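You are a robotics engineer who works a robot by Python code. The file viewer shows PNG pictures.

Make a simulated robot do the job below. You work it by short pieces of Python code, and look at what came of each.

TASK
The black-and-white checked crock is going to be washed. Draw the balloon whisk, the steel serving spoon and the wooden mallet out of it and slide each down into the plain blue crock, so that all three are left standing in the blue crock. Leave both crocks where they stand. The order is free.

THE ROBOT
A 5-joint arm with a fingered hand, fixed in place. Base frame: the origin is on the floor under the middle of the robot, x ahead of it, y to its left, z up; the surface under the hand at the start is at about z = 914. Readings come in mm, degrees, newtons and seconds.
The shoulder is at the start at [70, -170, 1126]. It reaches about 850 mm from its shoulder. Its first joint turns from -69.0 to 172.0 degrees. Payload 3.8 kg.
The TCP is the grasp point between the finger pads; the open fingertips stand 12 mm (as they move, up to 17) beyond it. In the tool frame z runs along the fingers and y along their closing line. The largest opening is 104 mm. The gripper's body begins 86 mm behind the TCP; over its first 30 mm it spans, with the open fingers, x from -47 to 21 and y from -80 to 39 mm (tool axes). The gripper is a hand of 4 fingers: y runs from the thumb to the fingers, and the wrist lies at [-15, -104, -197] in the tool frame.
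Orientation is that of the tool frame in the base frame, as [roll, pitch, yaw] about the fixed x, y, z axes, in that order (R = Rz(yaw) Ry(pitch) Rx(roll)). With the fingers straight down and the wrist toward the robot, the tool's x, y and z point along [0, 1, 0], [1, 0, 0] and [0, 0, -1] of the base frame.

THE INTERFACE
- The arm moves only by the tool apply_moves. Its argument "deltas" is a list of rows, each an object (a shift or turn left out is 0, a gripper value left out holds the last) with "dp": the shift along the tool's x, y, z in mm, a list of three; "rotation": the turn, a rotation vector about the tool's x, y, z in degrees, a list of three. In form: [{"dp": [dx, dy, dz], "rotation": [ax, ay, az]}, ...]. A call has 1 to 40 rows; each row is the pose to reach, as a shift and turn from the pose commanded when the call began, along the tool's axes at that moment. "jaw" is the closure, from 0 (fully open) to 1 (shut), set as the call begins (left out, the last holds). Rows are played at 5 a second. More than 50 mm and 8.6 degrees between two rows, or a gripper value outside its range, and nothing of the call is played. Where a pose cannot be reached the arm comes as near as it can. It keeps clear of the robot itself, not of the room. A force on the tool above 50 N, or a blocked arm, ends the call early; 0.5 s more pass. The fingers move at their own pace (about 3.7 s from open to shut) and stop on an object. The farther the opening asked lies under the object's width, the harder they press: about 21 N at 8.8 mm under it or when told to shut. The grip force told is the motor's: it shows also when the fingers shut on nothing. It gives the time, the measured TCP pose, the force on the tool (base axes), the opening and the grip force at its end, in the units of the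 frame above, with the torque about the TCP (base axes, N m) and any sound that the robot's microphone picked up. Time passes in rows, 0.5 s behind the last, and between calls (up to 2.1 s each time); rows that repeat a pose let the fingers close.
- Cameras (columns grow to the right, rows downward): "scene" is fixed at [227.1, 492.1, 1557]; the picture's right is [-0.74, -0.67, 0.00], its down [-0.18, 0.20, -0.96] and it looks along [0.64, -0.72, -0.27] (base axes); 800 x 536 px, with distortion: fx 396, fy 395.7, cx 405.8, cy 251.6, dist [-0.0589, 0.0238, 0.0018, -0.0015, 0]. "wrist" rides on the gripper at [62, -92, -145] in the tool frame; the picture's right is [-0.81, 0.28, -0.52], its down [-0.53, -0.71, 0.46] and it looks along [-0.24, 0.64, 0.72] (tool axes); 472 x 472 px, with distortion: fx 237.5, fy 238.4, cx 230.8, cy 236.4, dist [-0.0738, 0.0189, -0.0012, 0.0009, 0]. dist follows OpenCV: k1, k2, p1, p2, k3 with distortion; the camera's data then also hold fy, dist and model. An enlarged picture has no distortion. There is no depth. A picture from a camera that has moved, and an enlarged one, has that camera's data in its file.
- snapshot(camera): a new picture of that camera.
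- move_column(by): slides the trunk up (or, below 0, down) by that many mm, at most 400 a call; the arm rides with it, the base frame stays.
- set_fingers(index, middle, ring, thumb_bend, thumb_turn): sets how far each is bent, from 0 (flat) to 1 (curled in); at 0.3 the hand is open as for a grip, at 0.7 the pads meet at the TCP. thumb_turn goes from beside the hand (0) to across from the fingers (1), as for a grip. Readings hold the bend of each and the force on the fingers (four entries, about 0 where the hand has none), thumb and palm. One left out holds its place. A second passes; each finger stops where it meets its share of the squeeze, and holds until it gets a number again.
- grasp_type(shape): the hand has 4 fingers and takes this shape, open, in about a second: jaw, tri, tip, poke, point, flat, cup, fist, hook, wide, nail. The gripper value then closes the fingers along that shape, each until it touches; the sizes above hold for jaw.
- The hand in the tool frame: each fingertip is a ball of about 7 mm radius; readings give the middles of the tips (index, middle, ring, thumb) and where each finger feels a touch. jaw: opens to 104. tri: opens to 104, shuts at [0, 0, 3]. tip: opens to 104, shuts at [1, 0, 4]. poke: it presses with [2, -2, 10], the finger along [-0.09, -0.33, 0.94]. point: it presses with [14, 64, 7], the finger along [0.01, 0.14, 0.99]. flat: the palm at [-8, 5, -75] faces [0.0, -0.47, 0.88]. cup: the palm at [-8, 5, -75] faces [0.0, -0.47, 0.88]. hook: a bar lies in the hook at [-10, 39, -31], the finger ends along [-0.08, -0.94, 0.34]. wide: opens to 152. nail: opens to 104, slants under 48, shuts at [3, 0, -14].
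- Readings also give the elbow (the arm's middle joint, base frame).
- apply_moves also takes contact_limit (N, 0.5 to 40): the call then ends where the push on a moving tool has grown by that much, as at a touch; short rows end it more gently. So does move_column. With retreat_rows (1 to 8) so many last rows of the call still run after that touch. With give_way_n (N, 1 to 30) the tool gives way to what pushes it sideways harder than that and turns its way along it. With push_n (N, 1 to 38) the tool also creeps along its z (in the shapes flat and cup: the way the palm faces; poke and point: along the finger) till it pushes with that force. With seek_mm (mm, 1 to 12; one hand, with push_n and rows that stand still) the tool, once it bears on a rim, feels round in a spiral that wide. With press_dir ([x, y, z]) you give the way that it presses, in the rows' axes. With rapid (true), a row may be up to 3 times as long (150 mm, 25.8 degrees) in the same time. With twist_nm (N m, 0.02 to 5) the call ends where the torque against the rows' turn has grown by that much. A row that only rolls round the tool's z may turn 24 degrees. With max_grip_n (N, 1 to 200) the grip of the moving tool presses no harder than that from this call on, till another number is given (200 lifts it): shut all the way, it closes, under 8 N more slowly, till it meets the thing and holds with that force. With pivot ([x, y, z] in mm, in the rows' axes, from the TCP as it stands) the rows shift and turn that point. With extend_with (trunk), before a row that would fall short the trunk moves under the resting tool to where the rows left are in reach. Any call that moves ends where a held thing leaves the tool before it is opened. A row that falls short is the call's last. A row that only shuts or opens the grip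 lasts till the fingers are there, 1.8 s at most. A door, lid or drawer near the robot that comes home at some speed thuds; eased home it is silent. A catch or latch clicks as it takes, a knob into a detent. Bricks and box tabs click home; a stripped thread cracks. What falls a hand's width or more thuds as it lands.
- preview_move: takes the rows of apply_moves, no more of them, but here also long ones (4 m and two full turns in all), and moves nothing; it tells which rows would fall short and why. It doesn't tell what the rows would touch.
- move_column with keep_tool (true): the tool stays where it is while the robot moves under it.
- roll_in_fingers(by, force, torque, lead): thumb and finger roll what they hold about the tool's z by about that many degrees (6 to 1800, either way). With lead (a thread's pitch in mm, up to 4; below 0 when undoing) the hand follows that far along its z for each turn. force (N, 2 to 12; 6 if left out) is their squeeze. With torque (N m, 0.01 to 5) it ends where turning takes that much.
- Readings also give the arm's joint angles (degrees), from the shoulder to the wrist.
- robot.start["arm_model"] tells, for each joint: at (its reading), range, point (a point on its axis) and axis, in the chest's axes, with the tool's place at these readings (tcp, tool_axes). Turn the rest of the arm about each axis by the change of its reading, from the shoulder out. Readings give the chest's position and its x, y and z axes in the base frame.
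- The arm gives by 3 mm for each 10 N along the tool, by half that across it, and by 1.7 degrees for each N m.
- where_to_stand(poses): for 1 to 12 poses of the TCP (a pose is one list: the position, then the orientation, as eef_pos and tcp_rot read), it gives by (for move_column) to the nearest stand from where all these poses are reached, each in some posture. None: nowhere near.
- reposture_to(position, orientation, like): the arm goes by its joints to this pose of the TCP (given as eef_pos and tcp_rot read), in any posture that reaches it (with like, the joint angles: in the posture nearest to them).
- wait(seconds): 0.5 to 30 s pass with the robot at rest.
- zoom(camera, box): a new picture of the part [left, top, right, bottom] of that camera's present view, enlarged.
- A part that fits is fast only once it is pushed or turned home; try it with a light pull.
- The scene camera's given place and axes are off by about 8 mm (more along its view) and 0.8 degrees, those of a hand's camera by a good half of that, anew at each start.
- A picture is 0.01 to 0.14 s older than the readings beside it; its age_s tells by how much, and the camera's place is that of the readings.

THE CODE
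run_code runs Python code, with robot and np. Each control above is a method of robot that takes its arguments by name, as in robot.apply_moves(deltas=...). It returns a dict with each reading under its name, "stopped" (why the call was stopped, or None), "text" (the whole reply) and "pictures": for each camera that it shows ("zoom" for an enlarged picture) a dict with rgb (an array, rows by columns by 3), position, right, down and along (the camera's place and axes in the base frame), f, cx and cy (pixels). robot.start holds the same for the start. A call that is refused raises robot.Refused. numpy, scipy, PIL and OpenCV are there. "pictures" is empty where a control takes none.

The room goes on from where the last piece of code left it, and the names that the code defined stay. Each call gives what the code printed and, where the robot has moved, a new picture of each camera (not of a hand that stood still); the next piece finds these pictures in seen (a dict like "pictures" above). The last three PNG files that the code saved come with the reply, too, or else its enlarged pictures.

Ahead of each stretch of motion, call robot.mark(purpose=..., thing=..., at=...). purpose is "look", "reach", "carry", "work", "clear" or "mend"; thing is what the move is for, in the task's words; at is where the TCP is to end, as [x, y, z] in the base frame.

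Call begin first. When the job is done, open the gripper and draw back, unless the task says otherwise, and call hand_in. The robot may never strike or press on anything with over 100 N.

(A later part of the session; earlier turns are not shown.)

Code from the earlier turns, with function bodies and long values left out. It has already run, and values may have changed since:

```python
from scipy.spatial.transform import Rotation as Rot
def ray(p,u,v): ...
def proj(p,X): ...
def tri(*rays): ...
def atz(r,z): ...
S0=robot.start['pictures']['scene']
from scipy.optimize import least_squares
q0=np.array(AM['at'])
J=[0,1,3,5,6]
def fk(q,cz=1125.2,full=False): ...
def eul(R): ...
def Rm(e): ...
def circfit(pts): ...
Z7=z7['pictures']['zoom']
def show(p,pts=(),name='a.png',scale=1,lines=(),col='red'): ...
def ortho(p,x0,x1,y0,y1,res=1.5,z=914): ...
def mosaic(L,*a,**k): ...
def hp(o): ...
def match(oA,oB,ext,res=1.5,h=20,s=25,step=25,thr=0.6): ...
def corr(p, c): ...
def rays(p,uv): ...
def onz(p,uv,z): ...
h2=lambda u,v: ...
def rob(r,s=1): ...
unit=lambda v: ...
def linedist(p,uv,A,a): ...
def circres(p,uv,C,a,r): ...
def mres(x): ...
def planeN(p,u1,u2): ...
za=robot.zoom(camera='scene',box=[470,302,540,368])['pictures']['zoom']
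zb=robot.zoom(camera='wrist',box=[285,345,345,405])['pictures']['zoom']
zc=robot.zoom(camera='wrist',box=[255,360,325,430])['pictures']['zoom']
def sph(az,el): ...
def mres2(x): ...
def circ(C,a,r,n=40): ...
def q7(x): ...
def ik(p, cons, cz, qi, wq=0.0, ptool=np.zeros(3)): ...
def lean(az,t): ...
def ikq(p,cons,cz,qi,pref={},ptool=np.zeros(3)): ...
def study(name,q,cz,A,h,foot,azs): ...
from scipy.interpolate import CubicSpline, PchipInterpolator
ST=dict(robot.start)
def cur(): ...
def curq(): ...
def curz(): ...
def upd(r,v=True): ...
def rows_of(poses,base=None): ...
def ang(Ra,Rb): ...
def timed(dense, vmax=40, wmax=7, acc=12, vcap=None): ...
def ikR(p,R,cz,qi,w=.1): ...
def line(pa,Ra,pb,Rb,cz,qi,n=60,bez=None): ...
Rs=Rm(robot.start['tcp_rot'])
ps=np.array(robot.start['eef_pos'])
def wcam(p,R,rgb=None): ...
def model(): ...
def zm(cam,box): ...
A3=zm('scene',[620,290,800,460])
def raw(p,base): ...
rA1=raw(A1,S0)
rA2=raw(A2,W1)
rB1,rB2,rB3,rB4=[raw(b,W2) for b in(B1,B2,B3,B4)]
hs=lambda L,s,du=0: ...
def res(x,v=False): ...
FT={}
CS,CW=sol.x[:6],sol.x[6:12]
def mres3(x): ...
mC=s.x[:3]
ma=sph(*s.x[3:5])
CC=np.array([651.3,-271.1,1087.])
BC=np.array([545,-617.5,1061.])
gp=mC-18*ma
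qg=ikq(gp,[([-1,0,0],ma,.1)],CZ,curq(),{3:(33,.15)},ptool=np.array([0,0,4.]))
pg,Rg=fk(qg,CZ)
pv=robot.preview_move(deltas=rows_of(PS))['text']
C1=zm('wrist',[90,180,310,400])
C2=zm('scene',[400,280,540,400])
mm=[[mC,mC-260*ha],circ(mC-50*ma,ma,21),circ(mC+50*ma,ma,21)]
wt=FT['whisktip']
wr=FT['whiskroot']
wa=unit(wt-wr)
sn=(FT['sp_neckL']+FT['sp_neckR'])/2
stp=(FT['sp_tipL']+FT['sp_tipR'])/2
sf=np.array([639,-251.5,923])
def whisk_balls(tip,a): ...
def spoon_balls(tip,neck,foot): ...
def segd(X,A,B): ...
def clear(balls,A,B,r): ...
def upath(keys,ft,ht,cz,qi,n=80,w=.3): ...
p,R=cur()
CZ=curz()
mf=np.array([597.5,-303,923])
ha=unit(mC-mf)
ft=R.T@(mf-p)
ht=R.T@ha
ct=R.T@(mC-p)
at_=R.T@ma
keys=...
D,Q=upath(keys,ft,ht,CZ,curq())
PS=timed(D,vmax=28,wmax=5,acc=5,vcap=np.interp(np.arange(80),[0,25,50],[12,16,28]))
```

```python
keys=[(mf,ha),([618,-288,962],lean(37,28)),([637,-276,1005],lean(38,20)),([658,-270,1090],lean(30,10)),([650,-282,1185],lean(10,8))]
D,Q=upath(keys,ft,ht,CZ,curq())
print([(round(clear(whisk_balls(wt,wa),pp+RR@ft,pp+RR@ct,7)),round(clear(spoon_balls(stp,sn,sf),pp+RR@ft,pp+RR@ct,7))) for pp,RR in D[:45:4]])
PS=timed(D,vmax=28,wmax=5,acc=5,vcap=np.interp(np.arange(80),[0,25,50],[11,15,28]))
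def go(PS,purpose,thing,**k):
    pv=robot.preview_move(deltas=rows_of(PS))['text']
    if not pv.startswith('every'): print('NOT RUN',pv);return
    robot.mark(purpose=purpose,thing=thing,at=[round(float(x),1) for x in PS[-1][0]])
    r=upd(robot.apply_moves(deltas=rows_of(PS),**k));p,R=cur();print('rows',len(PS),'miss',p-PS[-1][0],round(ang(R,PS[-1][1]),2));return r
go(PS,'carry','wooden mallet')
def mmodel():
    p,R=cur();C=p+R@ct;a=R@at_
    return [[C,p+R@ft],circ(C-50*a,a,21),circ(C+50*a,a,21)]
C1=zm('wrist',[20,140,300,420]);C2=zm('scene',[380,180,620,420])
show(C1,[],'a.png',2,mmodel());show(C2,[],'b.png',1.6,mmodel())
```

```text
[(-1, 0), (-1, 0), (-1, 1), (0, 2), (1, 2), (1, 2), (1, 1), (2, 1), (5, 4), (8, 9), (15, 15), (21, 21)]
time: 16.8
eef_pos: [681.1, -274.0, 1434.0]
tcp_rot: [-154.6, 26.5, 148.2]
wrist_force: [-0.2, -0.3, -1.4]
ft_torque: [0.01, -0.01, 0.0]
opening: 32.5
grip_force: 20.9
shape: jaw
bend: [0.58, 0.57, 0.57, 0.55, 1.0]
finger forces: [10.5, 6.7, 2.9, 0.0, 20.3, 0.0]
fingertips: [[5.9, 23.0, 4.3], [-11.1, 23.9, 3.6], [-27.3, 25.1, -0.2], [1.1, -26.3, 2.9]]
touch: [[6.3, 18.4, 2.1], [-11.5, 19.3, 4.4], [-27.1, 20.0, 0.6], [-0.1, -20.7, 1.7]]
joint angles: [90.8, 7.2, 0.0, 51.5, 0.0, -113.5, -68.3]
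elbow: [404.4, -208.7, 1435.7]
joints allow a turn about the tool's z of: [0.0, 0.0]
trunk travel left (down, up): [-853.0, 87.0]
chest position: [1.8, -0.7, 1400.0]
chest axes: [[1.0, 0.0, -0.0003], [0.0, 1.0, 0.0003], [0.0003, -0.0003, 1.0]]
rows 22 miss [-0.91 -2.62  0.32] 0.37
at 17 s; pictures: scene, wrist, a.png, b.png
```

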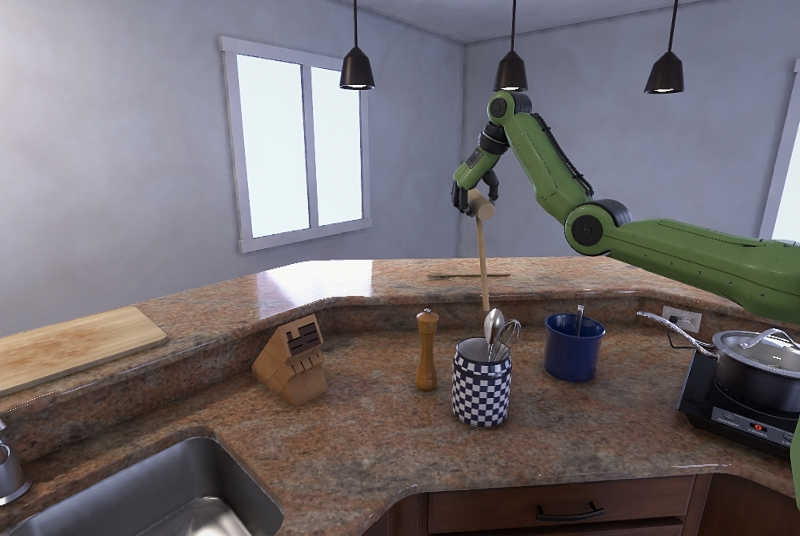

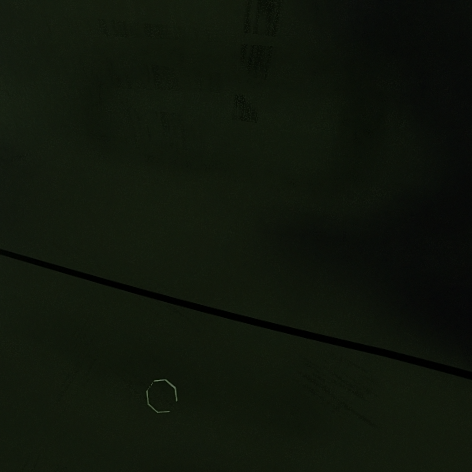

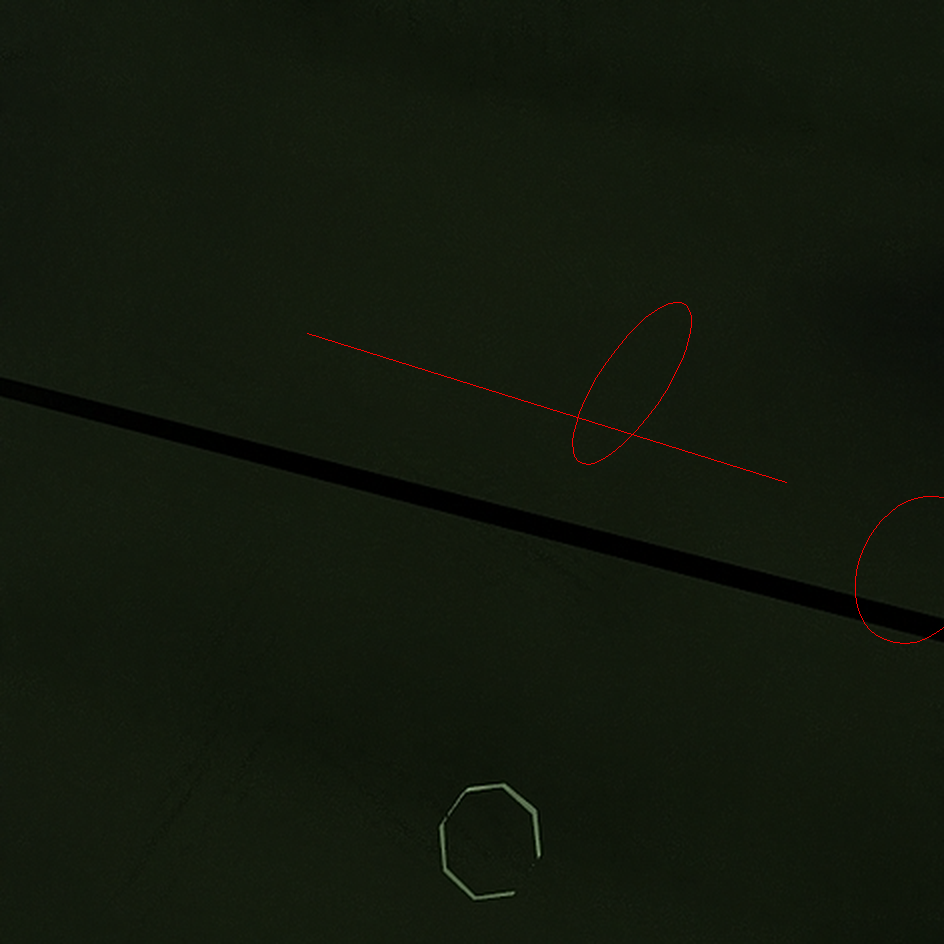

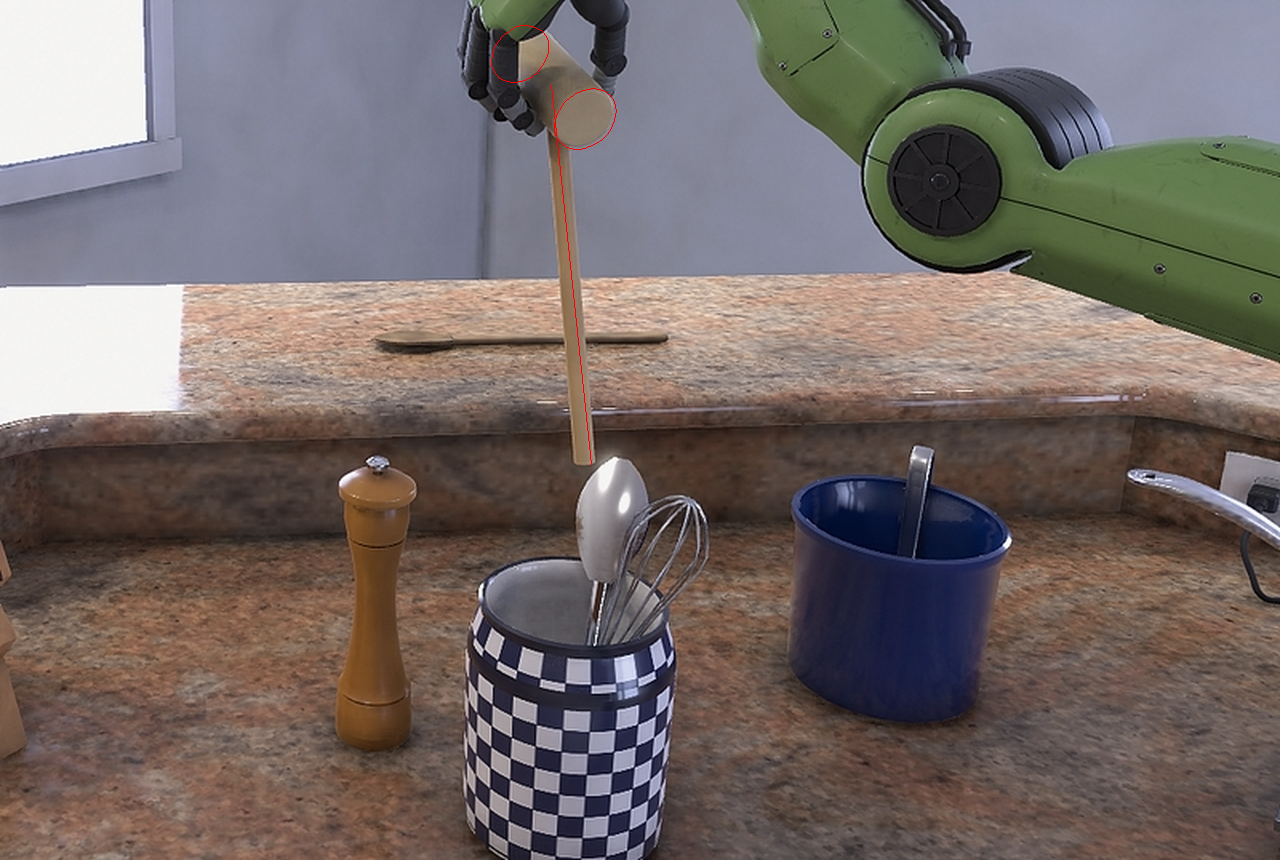

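```python
def camgap(q):
    p,R,pts=fk(q,1400,True);c=p+R@np.array([62,-92,-145.]);return round(segd(c,pts[3],pts[5]))
for q in([73.1,-0.1,0,45.5,0,-112.4,-97.7],[72.5,1,0,29.6,0,-96.6,-98.3],curq(),q0):print(camgap(np.array(q)))
a2c=corr(rA2,CW);a1c=corr(rA1,CS)
print('tongs floor',onz(a2c,hs([(390,620),(400,527),(432,585)],2),922),'top',tri(ray(a2c,*h2(850,712)),ray(a1c,*hs([(645,95)],1.5)[0])))
q=curq()
for az in (0,20,40):
  for F,t in ((1090,10),(922,10)):
    q,e,an=ik(np.r_[BC[:2],F]+42*sph(az,0),[(ht,lean(az,t),.3)],CZ,q,ptool=ft);pp,RR=fk(q,CZ);print(az,q[J],round(e,1),an,pp,camgap(q),RR@at_)
E1=zm('scene',[455,180,515,320]);E2=zm('scene',[450,285,540,370])
show(E1,[],'a.png',1.5,mmodel());show(E2,[wt,stp,sn],'b.png',1.5,mmodel())
```

```text
41
58
25
93
tongs floor [[ 540.43 -664.51  922.  ]
 [ 565.96 -664.13  922.  ]
 [ 554.13 -681.67  922.  ]] top (array([ 554.79, -698.57, 1092.55]), [0.1, 0.1])
0 [ 99.16  36.45  12.73 -80.83 -83.2 ] 0.0 [0.7] [ 619.63 -605.24 1338.51] 69 [ 0.65 -0.69  0.33]
0 [ 73.07  34.24  24.83 -70.96 -58.53] 0.0 [0.0] [ 625.67 -604.74 1169.62] 80 [ 0.4  -0.84  0.36]
20 [ 81.92  33.99  43.28 -94.31 -70.58] 0.0 [0.0] [ 618.39 -576.5  1337.21] 52 [ 0.54 -0.75  0.39]
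20 [ 60.69  32.81  47.3  -80.97 -52.31] 0.0 [0.0] [ 620.78 -575.37 1168.75] 73 [ 0.38 -0.83  0.42]
40 [  72.15   33.51   61.92 -101.64  -64.49] 0.0 [0.0] [ 604.2  -550.41 1336.25] 43 [ 0.48 -0.75  0.45]
40 [ 51.33  32.58  64.11 -87.09 -47.8 ] 0.0 [0.0] [ 606.   -549.65 1167.92] 70 [ 0.36 -0.8   0.47]
at 17 s; pictures: a.png, b.png
```

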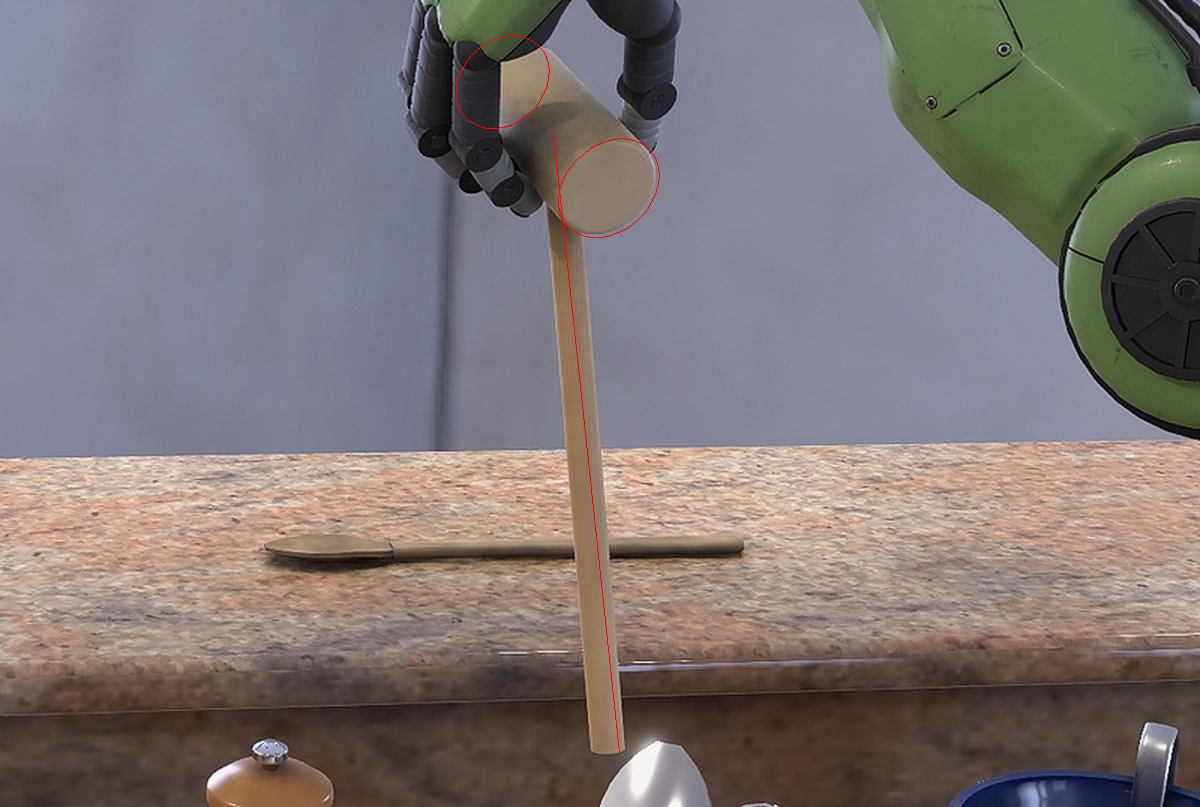

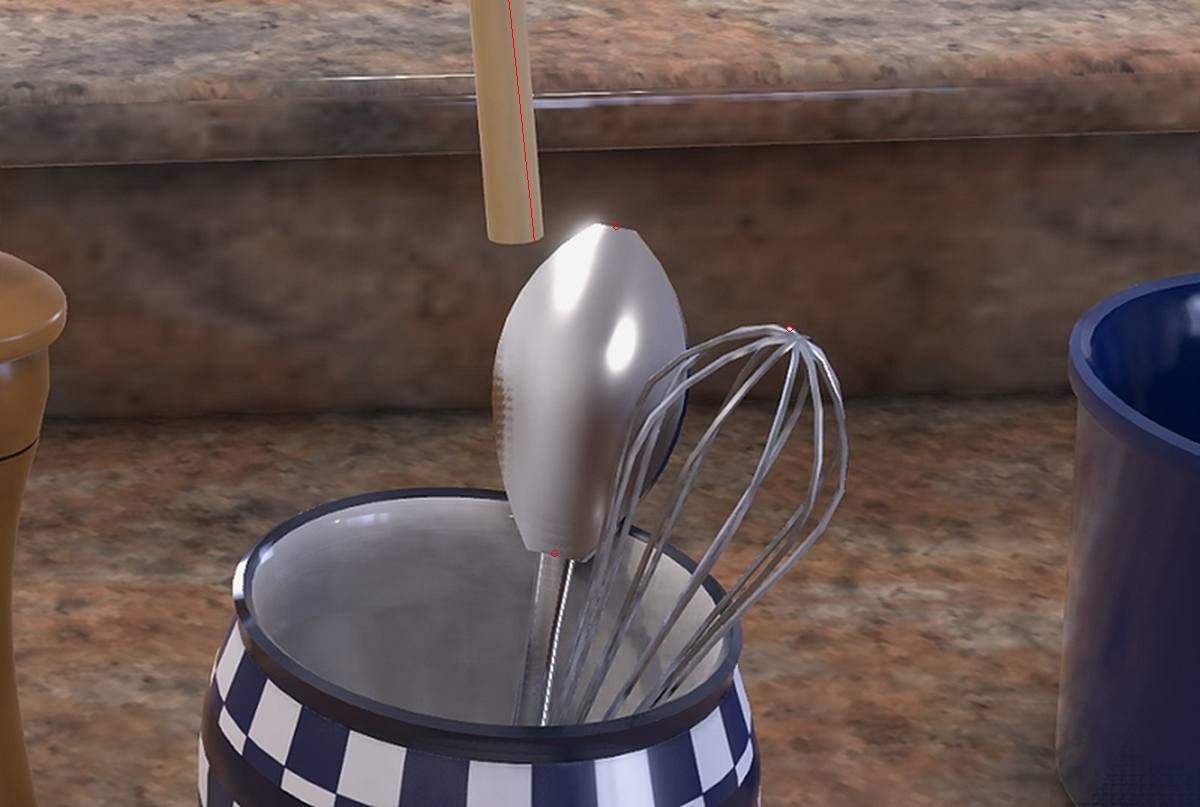

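```python
p,R=cur();CZ=curz()
AZ=18
Fend=np.r_[BC[:2],1088]+36*sph(AZ,0)
keys=[(p+R@ft,R@ht),([625,-370,1192],lean(5,11)),([592,-530,1165],lean(8,12)),(Fend+[1,10,30],lean(12,11.5)),(Fend,lean(12,11.5))]
D,Q=upath(keys,ft,ht,CZ,curq())
for (pp,RR),q in list(zip(D,Q))[::8]+[(D[-1],Q[-1])]:
    F=pp+RR@ft;C=pp+RR@ct
    print(q[J].round(),pp.round(),F.round(),camgap(q),'wh %.0f sp %.0f'%(clear(whisk_balls(wt,wa),F,C,7),clear(spoon_balls(stp,sn,sf),F,C,7)))
PS=timed(D,vmax=32,wmax=5,acc=6)
go(PS,'carry','wooden mallet')
C1=zm('wrist',[40,140,260,360]);C2=zm('scene',[500,210,680,390])
bl=[circ(BC,[0,0,1],84.8),circ(BC,[0,0,1],77),circ(np.r_[BC[:2],922],[0,0,1],72)]
b=dict(C1);b['rgb']=(255*(C1['rgb']/255.)**.6).astype(np.uint8)
show(b,[],'a.png',2,mmodel()+bl);show(C2,[],'b.png',1.6,mmodel()+bl[:1])
```

```text
[  91.    7.   50. -113.  -68.] [ 682. -274. 1434.] [ 650. -285. 1185.] 25 wh 41 sp 46
[  92.   10.   48. -113.  -70.] [ 674. -309. 1438.] [ 639. -321. 1190.] 25 wh 52 sp 31
[  93.   14.   48. -113.  -71.] [ 666. -344. 1440.] [ 629. -356. 1192.] 24 wh 74 sp 31
[  93.   17.   47. -112.  -73.] [ 658. -379. 1439.] [ 620. -392. 1191.] 25 wh 103 sp 48
[  94.   20.   44. -110.  -75.] [ 651. -415. 1435.] [ 612. -429. 1188.] 28 wh 136 sp 75
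[  95.   23.   41. -108.  -77.] [ 645. -451. 1429.] [ 604. -466. 1181.] 32 wh 171 sp 106
[  96.   26.   36. -104.  -80.] [ 639. -486. 1420.] [ 597. -502. 1173.] 38 wh 205 sp 138
[  97.   29.   31. -100.  -82.] [ 632. -519. 1410.] [ 591. -536. 1163.] 45 wh 238 sp 170
[ 96.  32.  29. -96. -83.] [ 625. -551. 1392.] [ 585. -570. 1145.] 50 wh 271 sp 202
[ 93.  34.  30. -93. -81.] [ 621. -575. 1366.] [ 580. -596. 1119.] 54 wh 296 sp 225
[ 88.  34.  32. -91. -76.] [ 621. -585. 1335.] [ 579. -606. 1088.] 56 wh 305 sp 233
time: 20.6
eef_pos: [620.8, -586.2, 1330.7]
tcp_rot: [-149.6, 28.4, 130.8]
wrist_force: [-0.5, -0.6, -0.8]
ft_torque: [0.05, 0.0, 0.01]
opening: 32.6
grip_force: 21.3
shape: jaw
bend: [0.58, 0.57, 0.56, 0.55, 1.0]
finger forces: [10.3, 7.0, 3.4, 0.0, 20.6, 0.1]
fingertips: [[5.9, 23.0, 4.3], [-11.1, 23.9, 3.6], [-27.3, 25.1, -0.2], [-0.4, -25.3, 2.9]]
touch: [[5.9, 18.3, 2.0], [-10.7, 18.2, 4.4], [-26.4, 19.9, 1.1], [-0.1, -21.0, 1.9]]
joint angles: [88.8, 34.5, 0.0, 30.0, 0.0, -89.9, -76.7]
elbow: [353.1, -360.9, 1428.6]
joints allow a turn about the tool's z of: [0.0, 0.0]
trunk travel left (down, up): [-853.0, 87.0]
chest position: [1.7, -1.0, 1400.0]
chest axes: [[1.0, 0.0, -0.0002], [0.0, 1.0, 0.0004], [0.0002, -0.0004, 1.0]]
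rows 17 miss [ 0.08 -1.19 -3.87] 0.82
at 21 s; pictures: scene, wrist, a.png, b.png
```

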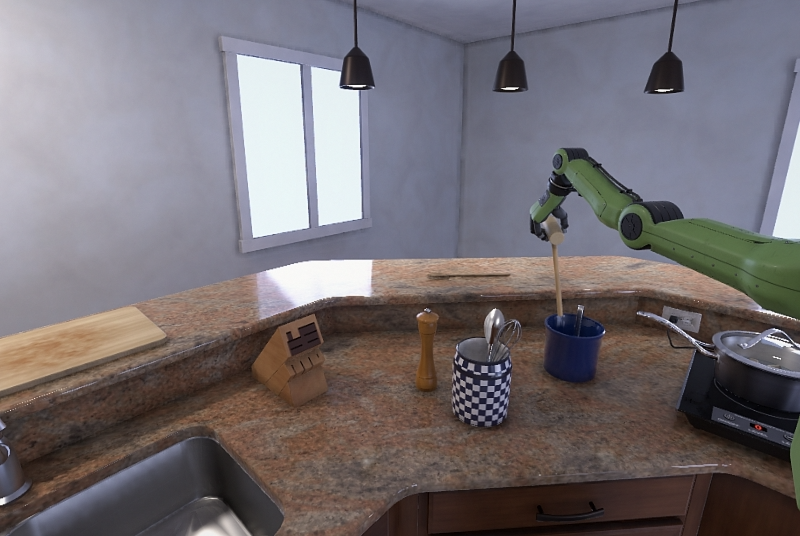

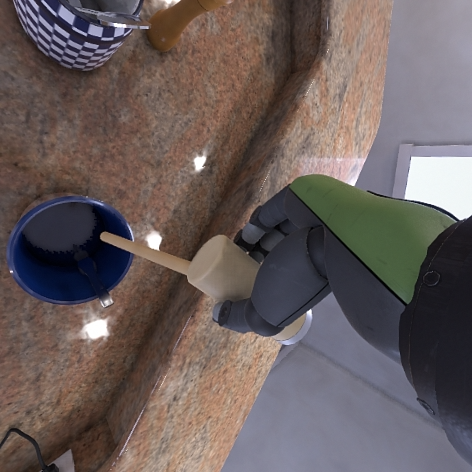

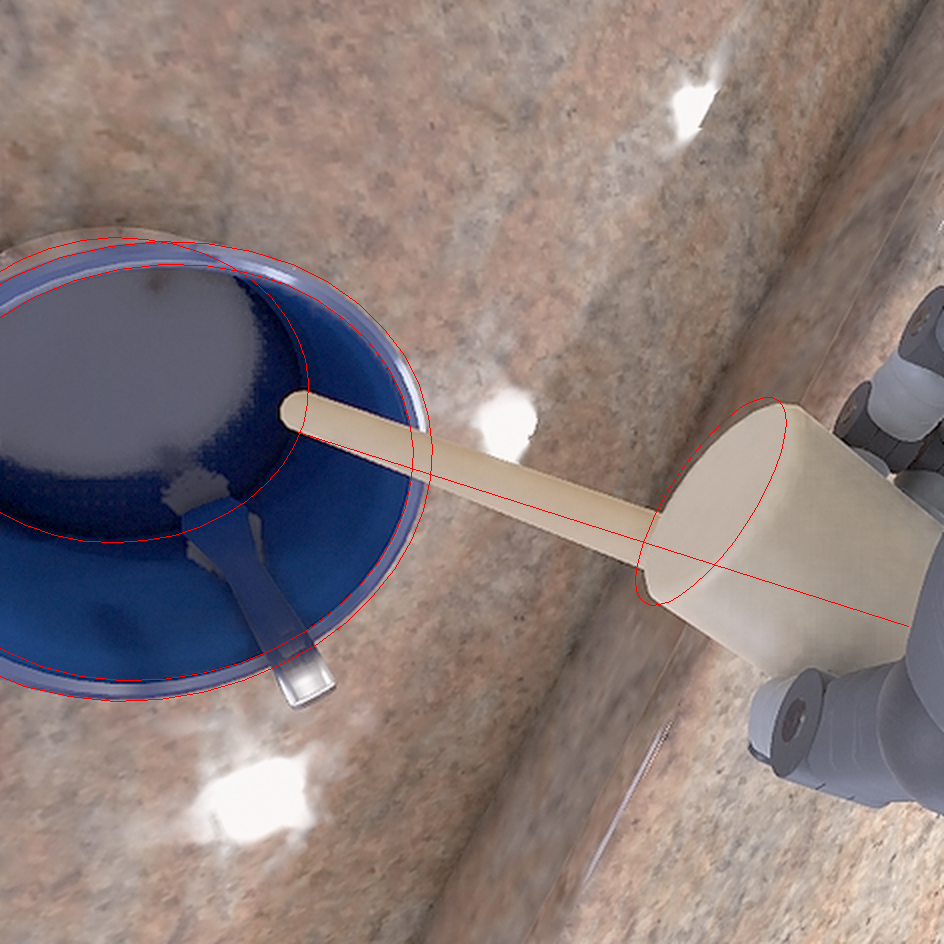

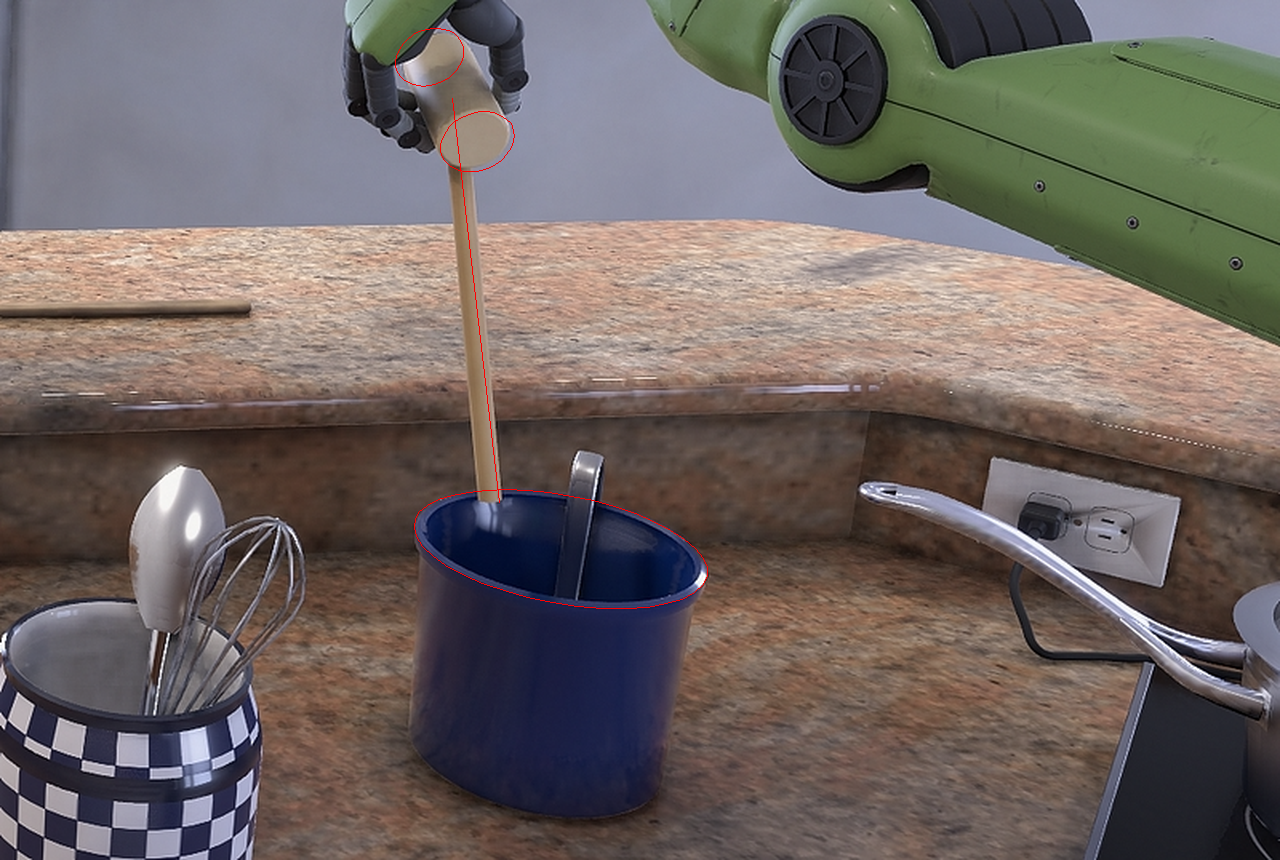

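```python
p,R=cur();CZ=curz()
F,e=tri(ray(C1,*h2(300,411)),ray(C2,*hs([(489,498)],1.6)[0]));print(F,e,p+R@ft)
ft=R.T@(F-p)
n1=planeN(C1,h2(300,411),h2(650,541));n2=planeN(C2,*hs([(489,498),(461,170)],1.6))
H=unit(np.cross(n1,n2));H*=np.sign(H[2]);print(H,unit(p+R@ct-F),n1@n2)
ht=unit(R.T@(H+unit(p+R@ct-F)))
print('rim',circfit(onz(C1,hs([(410,450),(395,380),(340,310),(260,275),(390,545),(200,672),(110,679),(20,660),(40,298)],2),1061)))
AZ=22
fl=lambda z,r,az=AZ: np.r_[BC[:2],z]+r*sph(az,0)
keys=[(F,R@ht),(fl(1010,40),lean(AZ,10.5)),(fl(938,41),lean(AZ,11))]
D,Q=upath(keys,ft,ht,CZ,curq());print(Q[-1])
go(timed(D,vmax=22,wmax=4,acc=5),'carry','wooden mallet')
p,R=cur();print(p+R@ft,R@ht)
D,Q=upath([(p+R@ft,R@ht),(fl(917,41.5),lean(AZ,11))],ft,ht,CZ,curq(),n=9)
go(D[1:],'carry','wooden mallet',contact_limit=2.0)
p,R=cur();F=p+R@ft;H=R@ht;print(F,H,np.linalg.norm((F+H*(1061-F[2])/H[2]-BC)[:2]))
def gam(c,g=.6):
    b=dict(c);b['rgb']=(255*(c['rgb']/255.)**g).astype(np.uint8);return b
C1=zm('wrist',[0,130,250,380]);C2=zm('scene',[510,260,640,390])
show(gam(C1),[],'a.png',2,mmodel()+bl);show(C2,[],'b.png',1.6,mmodel()+bl[:1])
```

```text
[ 581.11 -595.73 1089.35] [1.0, 1.0] [ 578.31 -604.94 1084.09]
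[ 0.18 -0.    0.98] [ 0.19 -0.01  0.98] 0.8985185695927996
rim (array([ 545.16, -617.33,   76.89]), np.float64(1.50492785544715))
[ 60.87  32.58   0.    48.74   0.   -82.49 -57.55]
time: 23.9
eef_pos: [622.6, -570.8, 1177.9]
tcp_rot: [-146.7, 34.4, 120.9]
wrist_force: [-0.2, 0.4, -0.3]
ft_torque: [0.08, 0.03, 0.0]
opening: 32.6
grip_force: 20.6
shape: jaw
bend: [0.58, 0.57, 0.56, 0.55, 1.0]
finger forces: [10.3, 7.0, 3.5, 0.1, 20.5, 0.0]
fingertips: [[5.9, 23.0, 4.3], [-11.1, 23.9, 3.6], [-27.3, 25.1, -0.2], [-0.4, -25.3, 2.9]]
touch: [[6.0, 18.9, 1.9], [-11.5, 18.9, 3.5], [-26.5, 20.3, 1.3], [-0.1, -21.3, 2.1]]
joint angles: [60.6, 32.6, 0.0, 49.4, 0.0, -82.7, -56.9]
elbow: [334.0, -349.6, 1286.3]
joints allow a turn about the tool's z of: [0.0, -10.0]
trunk travel left (down, up): [-853.0, 87.0]
chest position: [1.7, -1.0, 1400.0]
chest axes: [[1.0, 0.0, -0.0002], [0.0, 1.0, 0.0005], [0.0002, -0.0005, 1.0]]
rows 12 miss [ 0.73  2.49 -0.04] 0.66
[ 585.48 -599.34  937.64] [0.17 0.07 0.98]
time: 26.0
eef_pos: [621.4, -572.9, 1164.4]
tcp_rot: [-145.9, 34.3, 121.9]
wrist_force: [0.6, 0.3, -0.1]
ft_torque: [-0.01, 0.0, -0.01]
opening: 32.2
grip_force: 20.9
shape: jaw
bend: [0.59, 0.57, 0.57, 0.55, 1.0]
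finger forces: [9.9, 6.1, 2.9, 0.0, 19.3, 0.1]
fingertips: [[5.8, 21.9, 4.9], [-10.7, 24.5, 4.0], [-27.3, 25.1, -0.2], [-0.3, -27.7, 3.4]]
touch: [[6.0, 17.8, 1.9], [-11.1, 18.4, 4.1], [-26.5, 20.0, 0.4], [0.1, -22.0, 3.0]]
joint angles: [59.5, 32.4, 0.0, 48.6, 0.0, -81.1, -57.0]
elbow: [331.4, -351.0, 1280.8]
joints allow a turn about the tool's z of: [0.0, -10.0]
trunk travel left (down, up): [-853.0, 87.0]
chest position: [1.6, -0.9, 1399.9]
chest axes: [[1.0, 0.0, -0.0001], [0.0, 1.0, 0.0003], [0.0001, -0.0003, 1.0]]
stopped in row 8: the force on the tool changed by as much as was asked; the commanded pose now lies on the row's line, as far along as the tool got
rows 8 miss [-0.98  0.17  7.47] 0.48
[ 581.98 -602.89  924.69] [0.18 0.08 0.98] 66.82203743042915
at 26 s; pictures: scene, wrist, a.png, b.png
```

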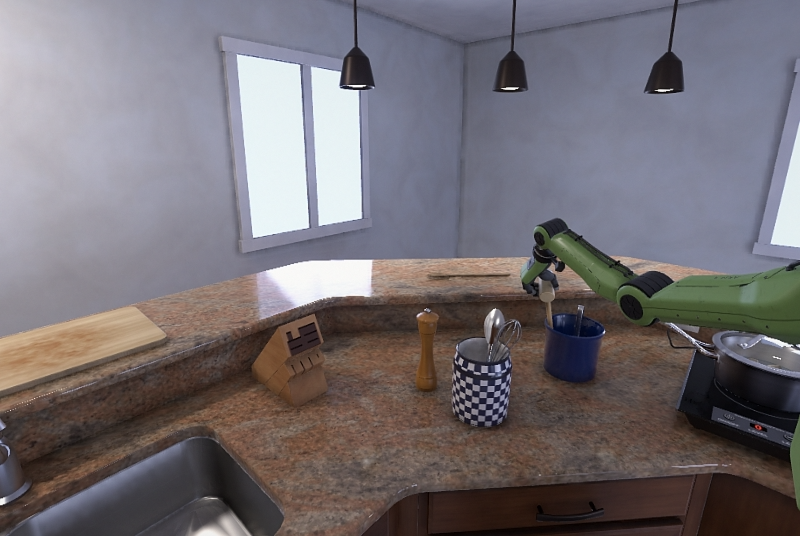

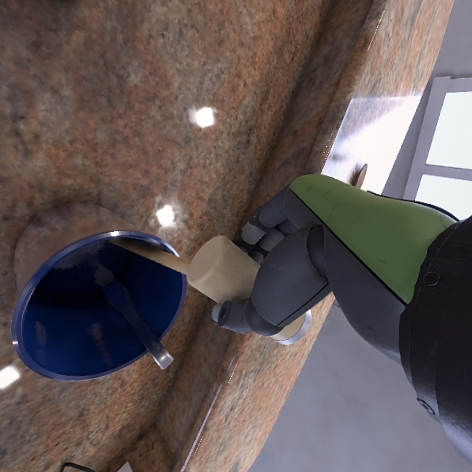

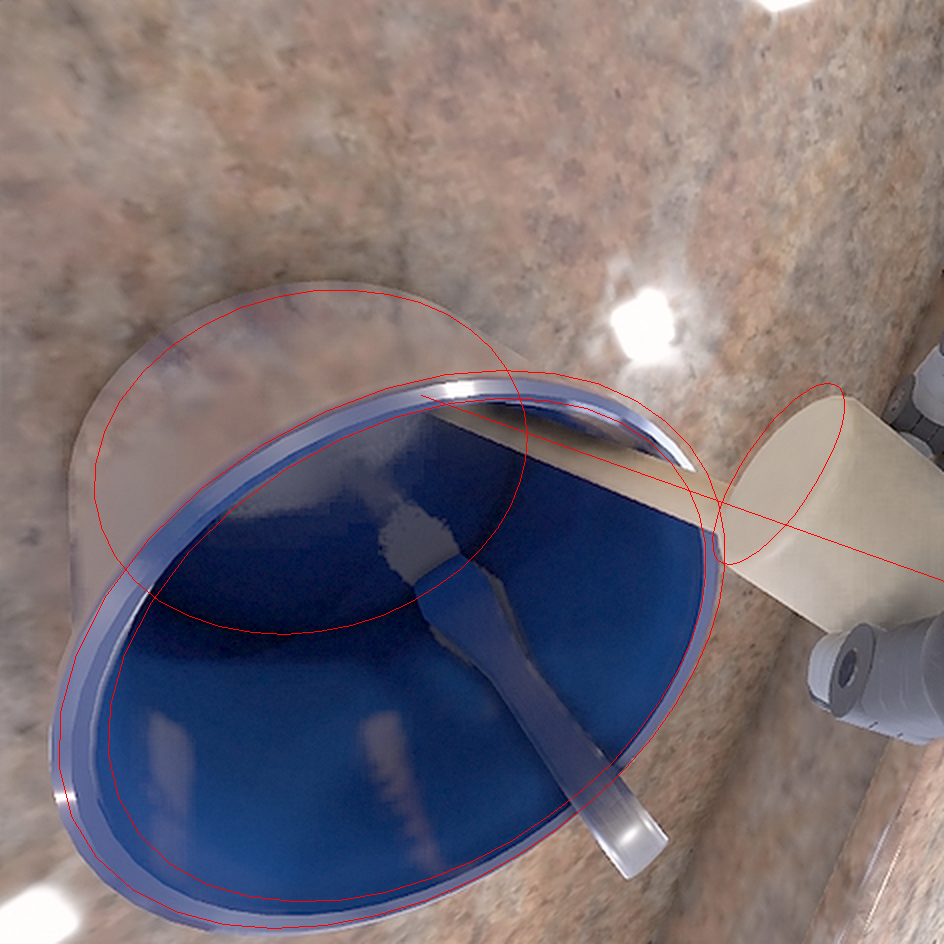

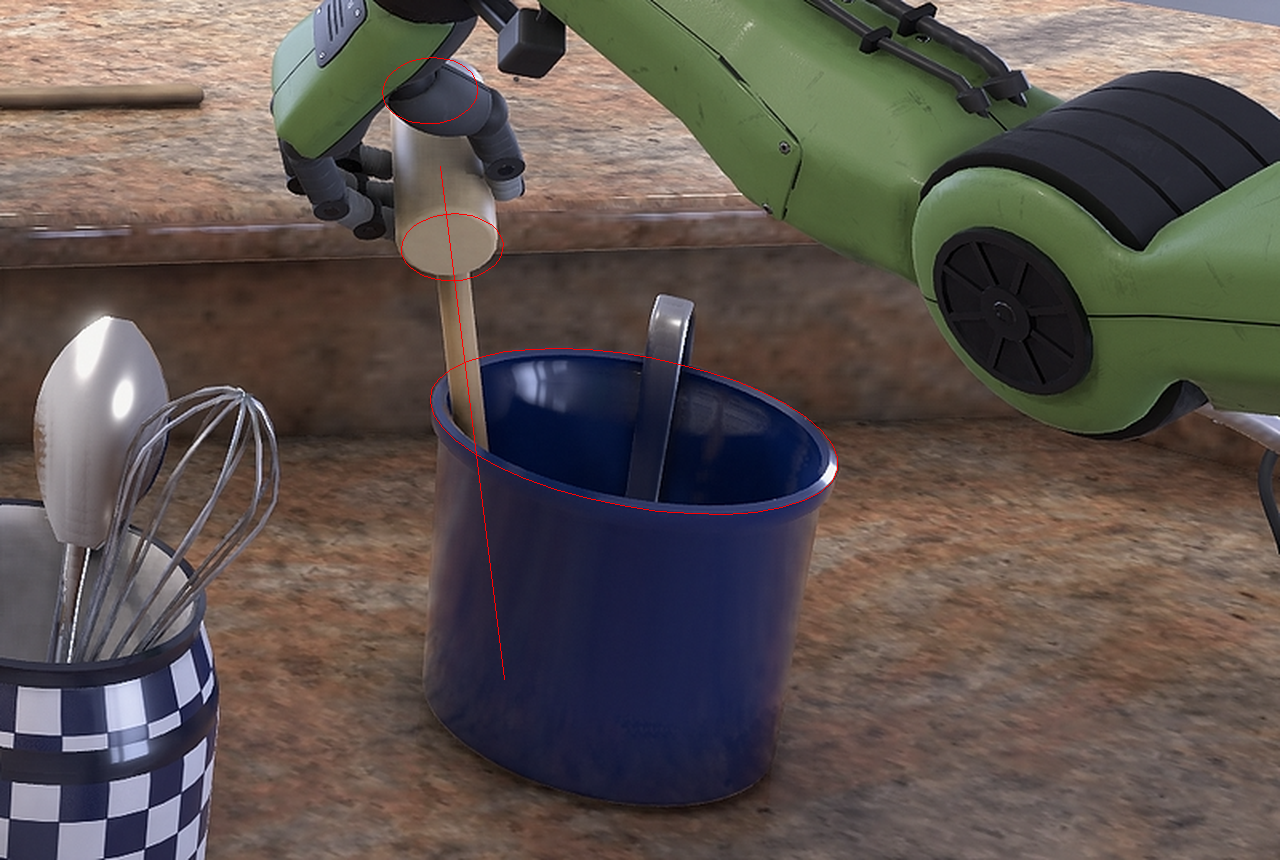

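```python
p,R=cur()
robot.mark(purpose='clear',thing='wooden mallet',at=[float(x) for x in p])
r=upd(robot.apply_moves(deltas=[{}]*3,jaw=0.2))
C1=zm('wrist',[60,130,320,390]);C2=zm('scene',[510,260,640,390])
show(gam(C1),[],'a.png',2,mmodel());show(C2,[],'b.png',1.6,mmodel()+bl[:1])
```

```text
time: 27.7
eef_pos: [621.4, -573.2, 1164.2]
tcp_rot: [-145.9, 34.5, 121.8]
wrist_force: [0.4, 0.0, -0.3]
mean force: [-0.11, 0.06, -0.04]
ft_torque: [-0.01, 0.0, -0.02]
opening: 84.1
grip_force: 0.0
shape: jaw
bend: [0.38, 0.38, 0.38, 0.37, 0.99]
finger forces: [0.1, 0.0, 0.0, 0.0, 0.1, 0.1]
fingertips: [[6.5, 47.8, 4.5], [-9.6, 47.5, 3.6], [-28.1, 49.0, 0.5], [-0.5, -50.5, 2.7]]
joint angles: [59.4, 32.4, 0.0, 48.5, 0.0, -80.9, -57.0]
elbow: [331.4, -351.0, 1280.8]
joints allow a turn about the tool's z of: [0.0, -10.0]
trunk travel left (down, up): [-853.0, 87.0]
chest position: [1.5, -0.7, 1400.0]
chest axes: [[1.0, 0.0, -0.0001], [0.0, 1.0, 0.0003], [0.0001, -0.0003, 1.0]]
at 28 s; pictures: scene, wrist, a.png, b.png
```

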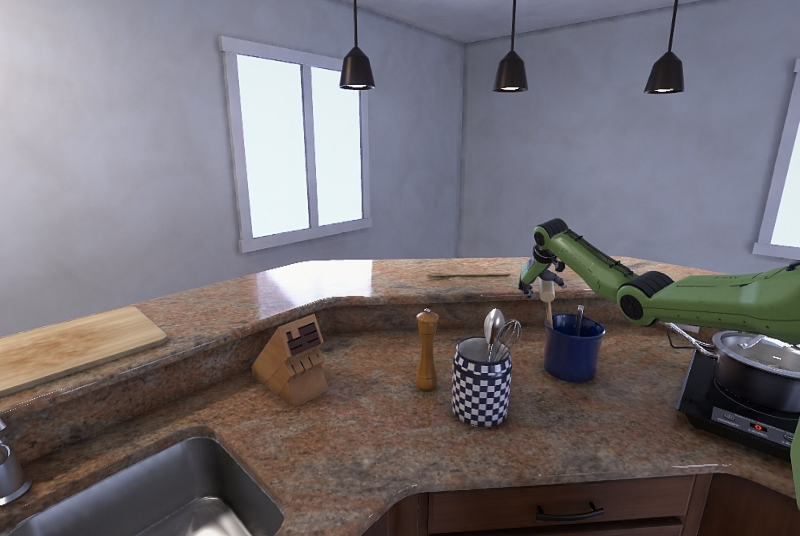

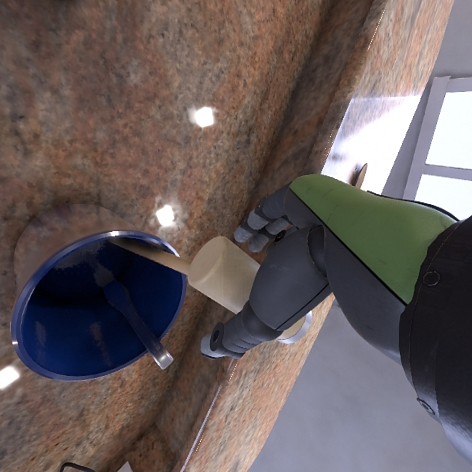

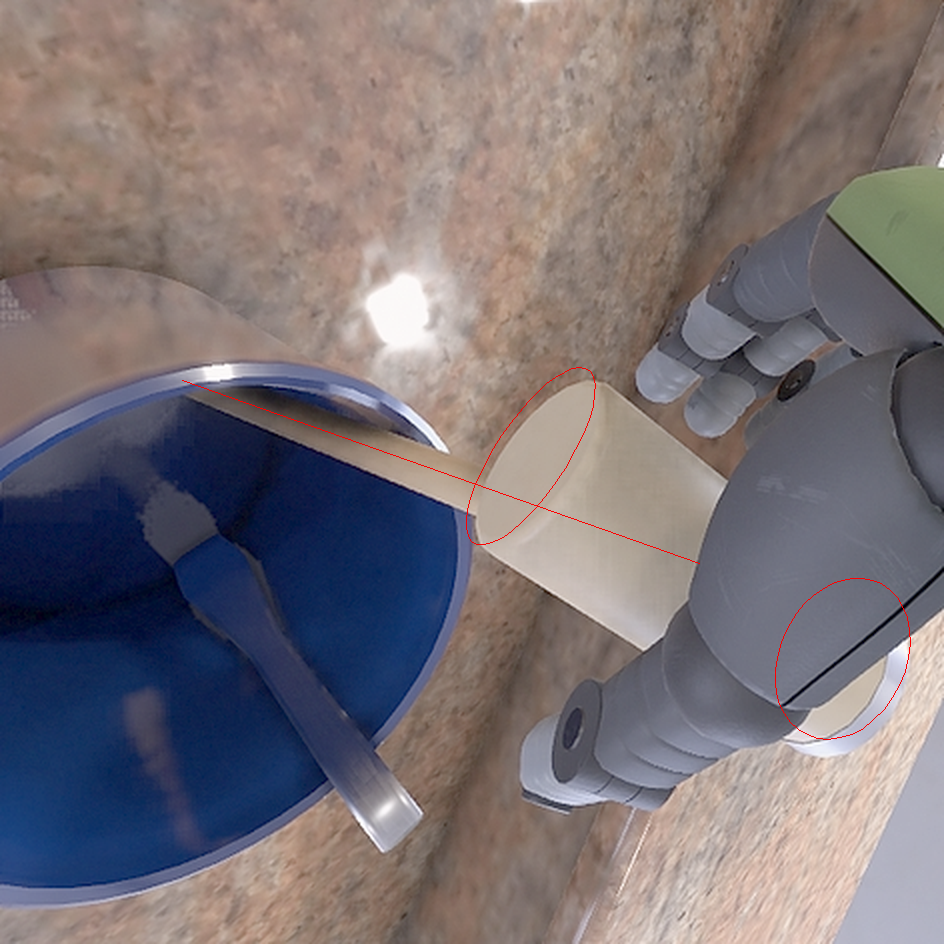

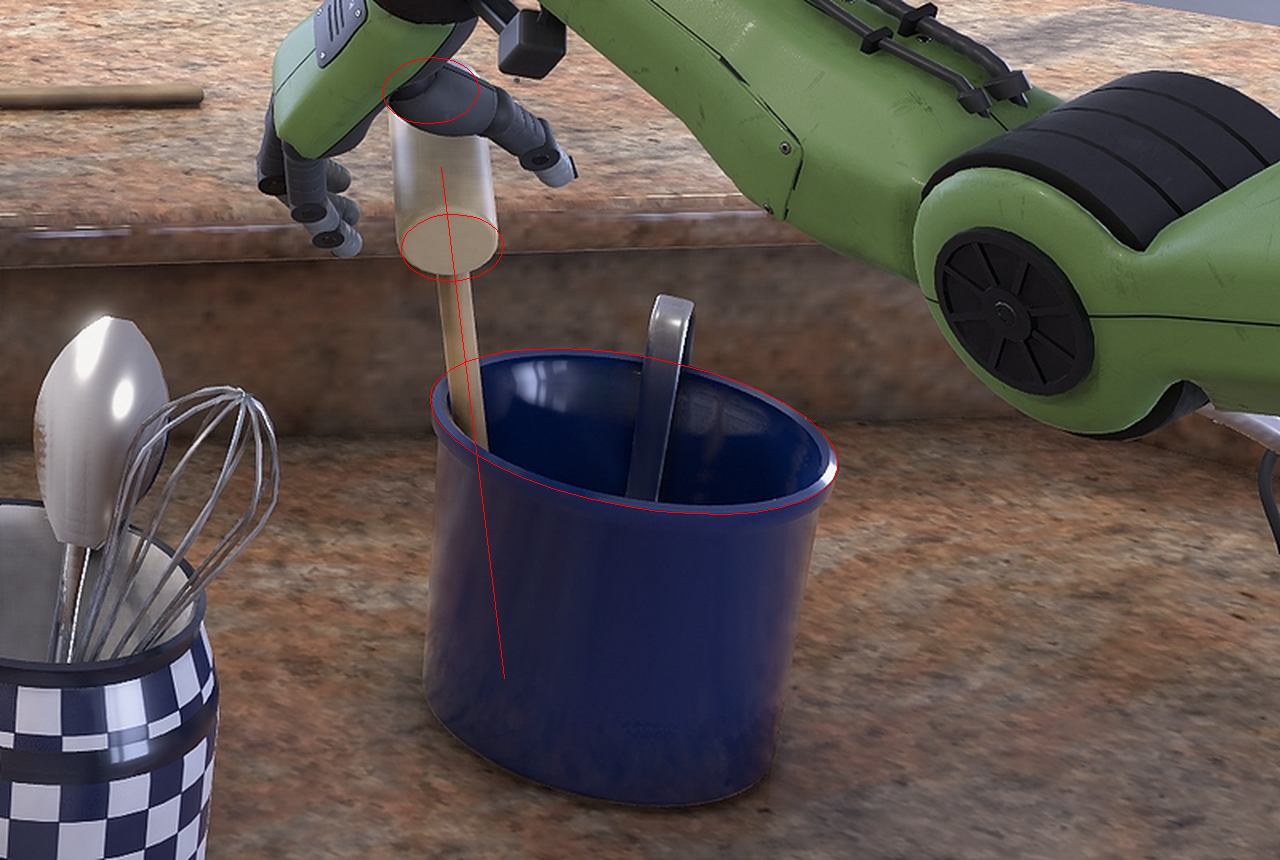

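```python
p,R=cur();mC2=p+R@ct;ma2=R@at_;mf2=p+R@ft;print(mC2,ma2,mf2)
a3c=corr(raw(A3,S0),CS)
for zt in (970,980):
    c,e=circfit(onz(a3c,[(425,285),(440,320),(500,360),(600,398),(698,411)],zt));print('ring',zt,c,e)
for z in(1070,1085,1100,1115):
    c,e=circfit(onz(a3c,[(417,155),(430,135),(480,127),(560,135),(425,175),(470,205),(550,238),(650,265),(740,277),(720,180),(762,200)],z));print('potrim',z,c,e)
    root=onz(a3c,[(428,196)],z-20)[0];d=unit(np.r_[root[:2]-c[:2],0]);nn=np.cross(d,[0,0,1]);o,dd=ray(a3c,172,73);print('  root',root,'tip',o+dd*((root-o)@nn)/(dd@nn))
su=unit(stp-sn);sv=FT['sp_tipL']-FT['sp_tipR']+FT['sp_neckL']-FT['sp_neckR'];sv=unit(sv-su*(sv@su));sN=np.cross(su,sv);SL=np.linalg.norm(stp-sn)
edges=[(corr(za,CS),hs([(480,135),(430,195),(398,270),(388,345),(395,430),(415,510)],1.7),hs([(632,155),(660,215),(675,290),(668,380),(630,455)],1.7)),
 (corr(zb,CW),hs([(260,305),(350,258),(440,231),(520,226),(610,243),(700,283),(770,332)],2),hs([(250,530),(340,590),(440,636),(560,661),(670,647),(780,580)],2)),
 (corr(rB3,CW),hs([(705,215),(720,340),(712,500),(665,630),(570,742),(480,808)],2),hs([(450,138),(340,225),(245,345),(192,480),(188,620),(222,735)],2))]
def bowl(x):
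    s=np.linspace(0,1,300);b=np.sin(np.pi*s);b2=np.sin(2*np.pi*s);b3=np.sin(3*np.pi*s)
    w=7.7+(5.5-7.7)*s+x[0]*b+x[1]*b2+x[2]*b3;d=x[3]*b+x[4]*b2
    v=Rot.from_rotvec(su*np.radians(x[5])).apply(sv);n=np.cross(su,v)
    c=sn+s[:,None]*SL*su+d[:,None]*n
    return c+w[:,None]*v,c-w[:,None]*v
def bres(x):
    E=bowl(x);r=[]
    for cam,L,Rr in edges:
        for e,uv in zip(E,(L,Rr)):
            r.append(np.linalg.norm(np.cross((e-cam['position'])[None],rays(cam,uv)[:,None]),axis=2).min(1))
    return np.concatenate(r)
for d0 in(-8,8):
    s=least_squares(bres,[22,0,0,d0,0,0],diff_step=None);print(s.cost,s.x)
sv=Rot.from_rotvec(su*np.radians(s.x[5])).apply(sv);sN=np.cross(su,sv);print(su,sv,sN,SL)
```

```text
[ 628.73 -584.71 1173.24] [ 0.46 -0.78  0.43] [ 582.37 -603.83  924.51]
ring 970 [ 101.72 -716.53   92.94] 0.5618082231049186
ring 980 [ 103.68 -696.01   91.38] 0.5523785141414947
potrim 1070 [ 100.73 -772.75  120.22] 2.9861545931110527
  root [ 205.46 -722.1  1050.  ] tip [ 390.09 -632.83 1137.25]
potrim 1085 [ 104.29 -734.06  116.58] 2.8958083438578086
  root [ 205.84 -686.39 1065.  ] tip [ 385.46 -602.07 1148.83]
potrim 1100 [ 107.85 -695.37  112.95] 2.8054620950659768
  root [ 206.22 -650.68 1080.  ] tip [ 380.82 -571.34 1160.39]
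potrim 1115 [ 111.41 -656.69  109.31] 2.7151158419513166
  root [ 206.59 -614.96 1095.  ] tip [ 376.19 -540.62 1171.95]
2.640089904397977 [21.23 -1.48  1.12 -3.64 -0.43  2.51]
2.6424114581210074 [21.23 -1.49  1.12 -3.54 -0.46  2.46]
[ 0.11 -0.47  0.88] [ 0.98  0.18 -0.03] [-0.15  0.87  0.48] 89.99750677185763
at 28 s; pictures: none, as the robot has not moved
```

```python
z7c=corr(Z7,CS)
def toolpt(uv,x):
    o,d=ray(z7c,*uv);o=Rs.T@(o-ps);d=Rs.T@d;return o+d*(x-o[0])/d[0]
for n,uv,x in(('tip',(215,434),6),('dip',(222,407),8),('pip',(236,358),10),('mcp',(266,262),13),('ttip',(441,489),1),('tip',(425,440),3),('tmcp',(402,355),5),('cmc',(372,265),5),('palm',(380,200),0),('wristring',(490,150),-15)):print(n,toolpt(uv,x))
# whisk outline
def prof(cam,uvs):
    out=[]
    for uv in uvs:
        o,d=ray(cam,*uv);X,e=tri((o,d),(wt,wa));out.append((round(float((wt-X)@wa)),round(2*e[0],1)))
    return out
print(prof(corr(za,CS),hs([(848,260),(880,325),(897,410),(893,465),(868,525),(760,645),(735,234),(650,272),(605,312),(578,375),(555,500)],1.7)))
print(prof(corr(zc,CW),hs([(735,840),(660,862),(595,853),(520,802),(450,745),(350,610),(590,365),(655,402),(730,457),(775,520),(810,610)],2)))
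```

```text
tip [ 6.   58.88  2.93]
dip [  8.    52.82 -11.66]
pip [ 10.    42.77 -36.78]
mcp [ 13.    23.4  -83.04]
ttip [  1.   -60.79   1.9 ]
tip [  3.   -53.46 -18.05]
tmcp [  5.  -42.2 -52.3]
cmc [  5.   -26.08 -87.28]
palm [   0.    -25.59 -113.25]
wristring [ -15.    -66.77 -135.55]
[(0, 5.0), (8, 14.0), (20, 22.2), (30, 25.4), (42, 26.2), (73, 19.6), (5, 12.4), (18, 22.0), (29, 25.6), (42, 25.2), (66, 20.0)]
[(4, 13.4), (12, 20.4), (21, 24.0), (34, 24.8), (48, 24.8), (74, 19.2), (49, 24.4), (37, 24.4), (22, 23.2), (13, 19.6), (5, 12.8)]
at 28 s; pictures: none, as the robot has not moved
```

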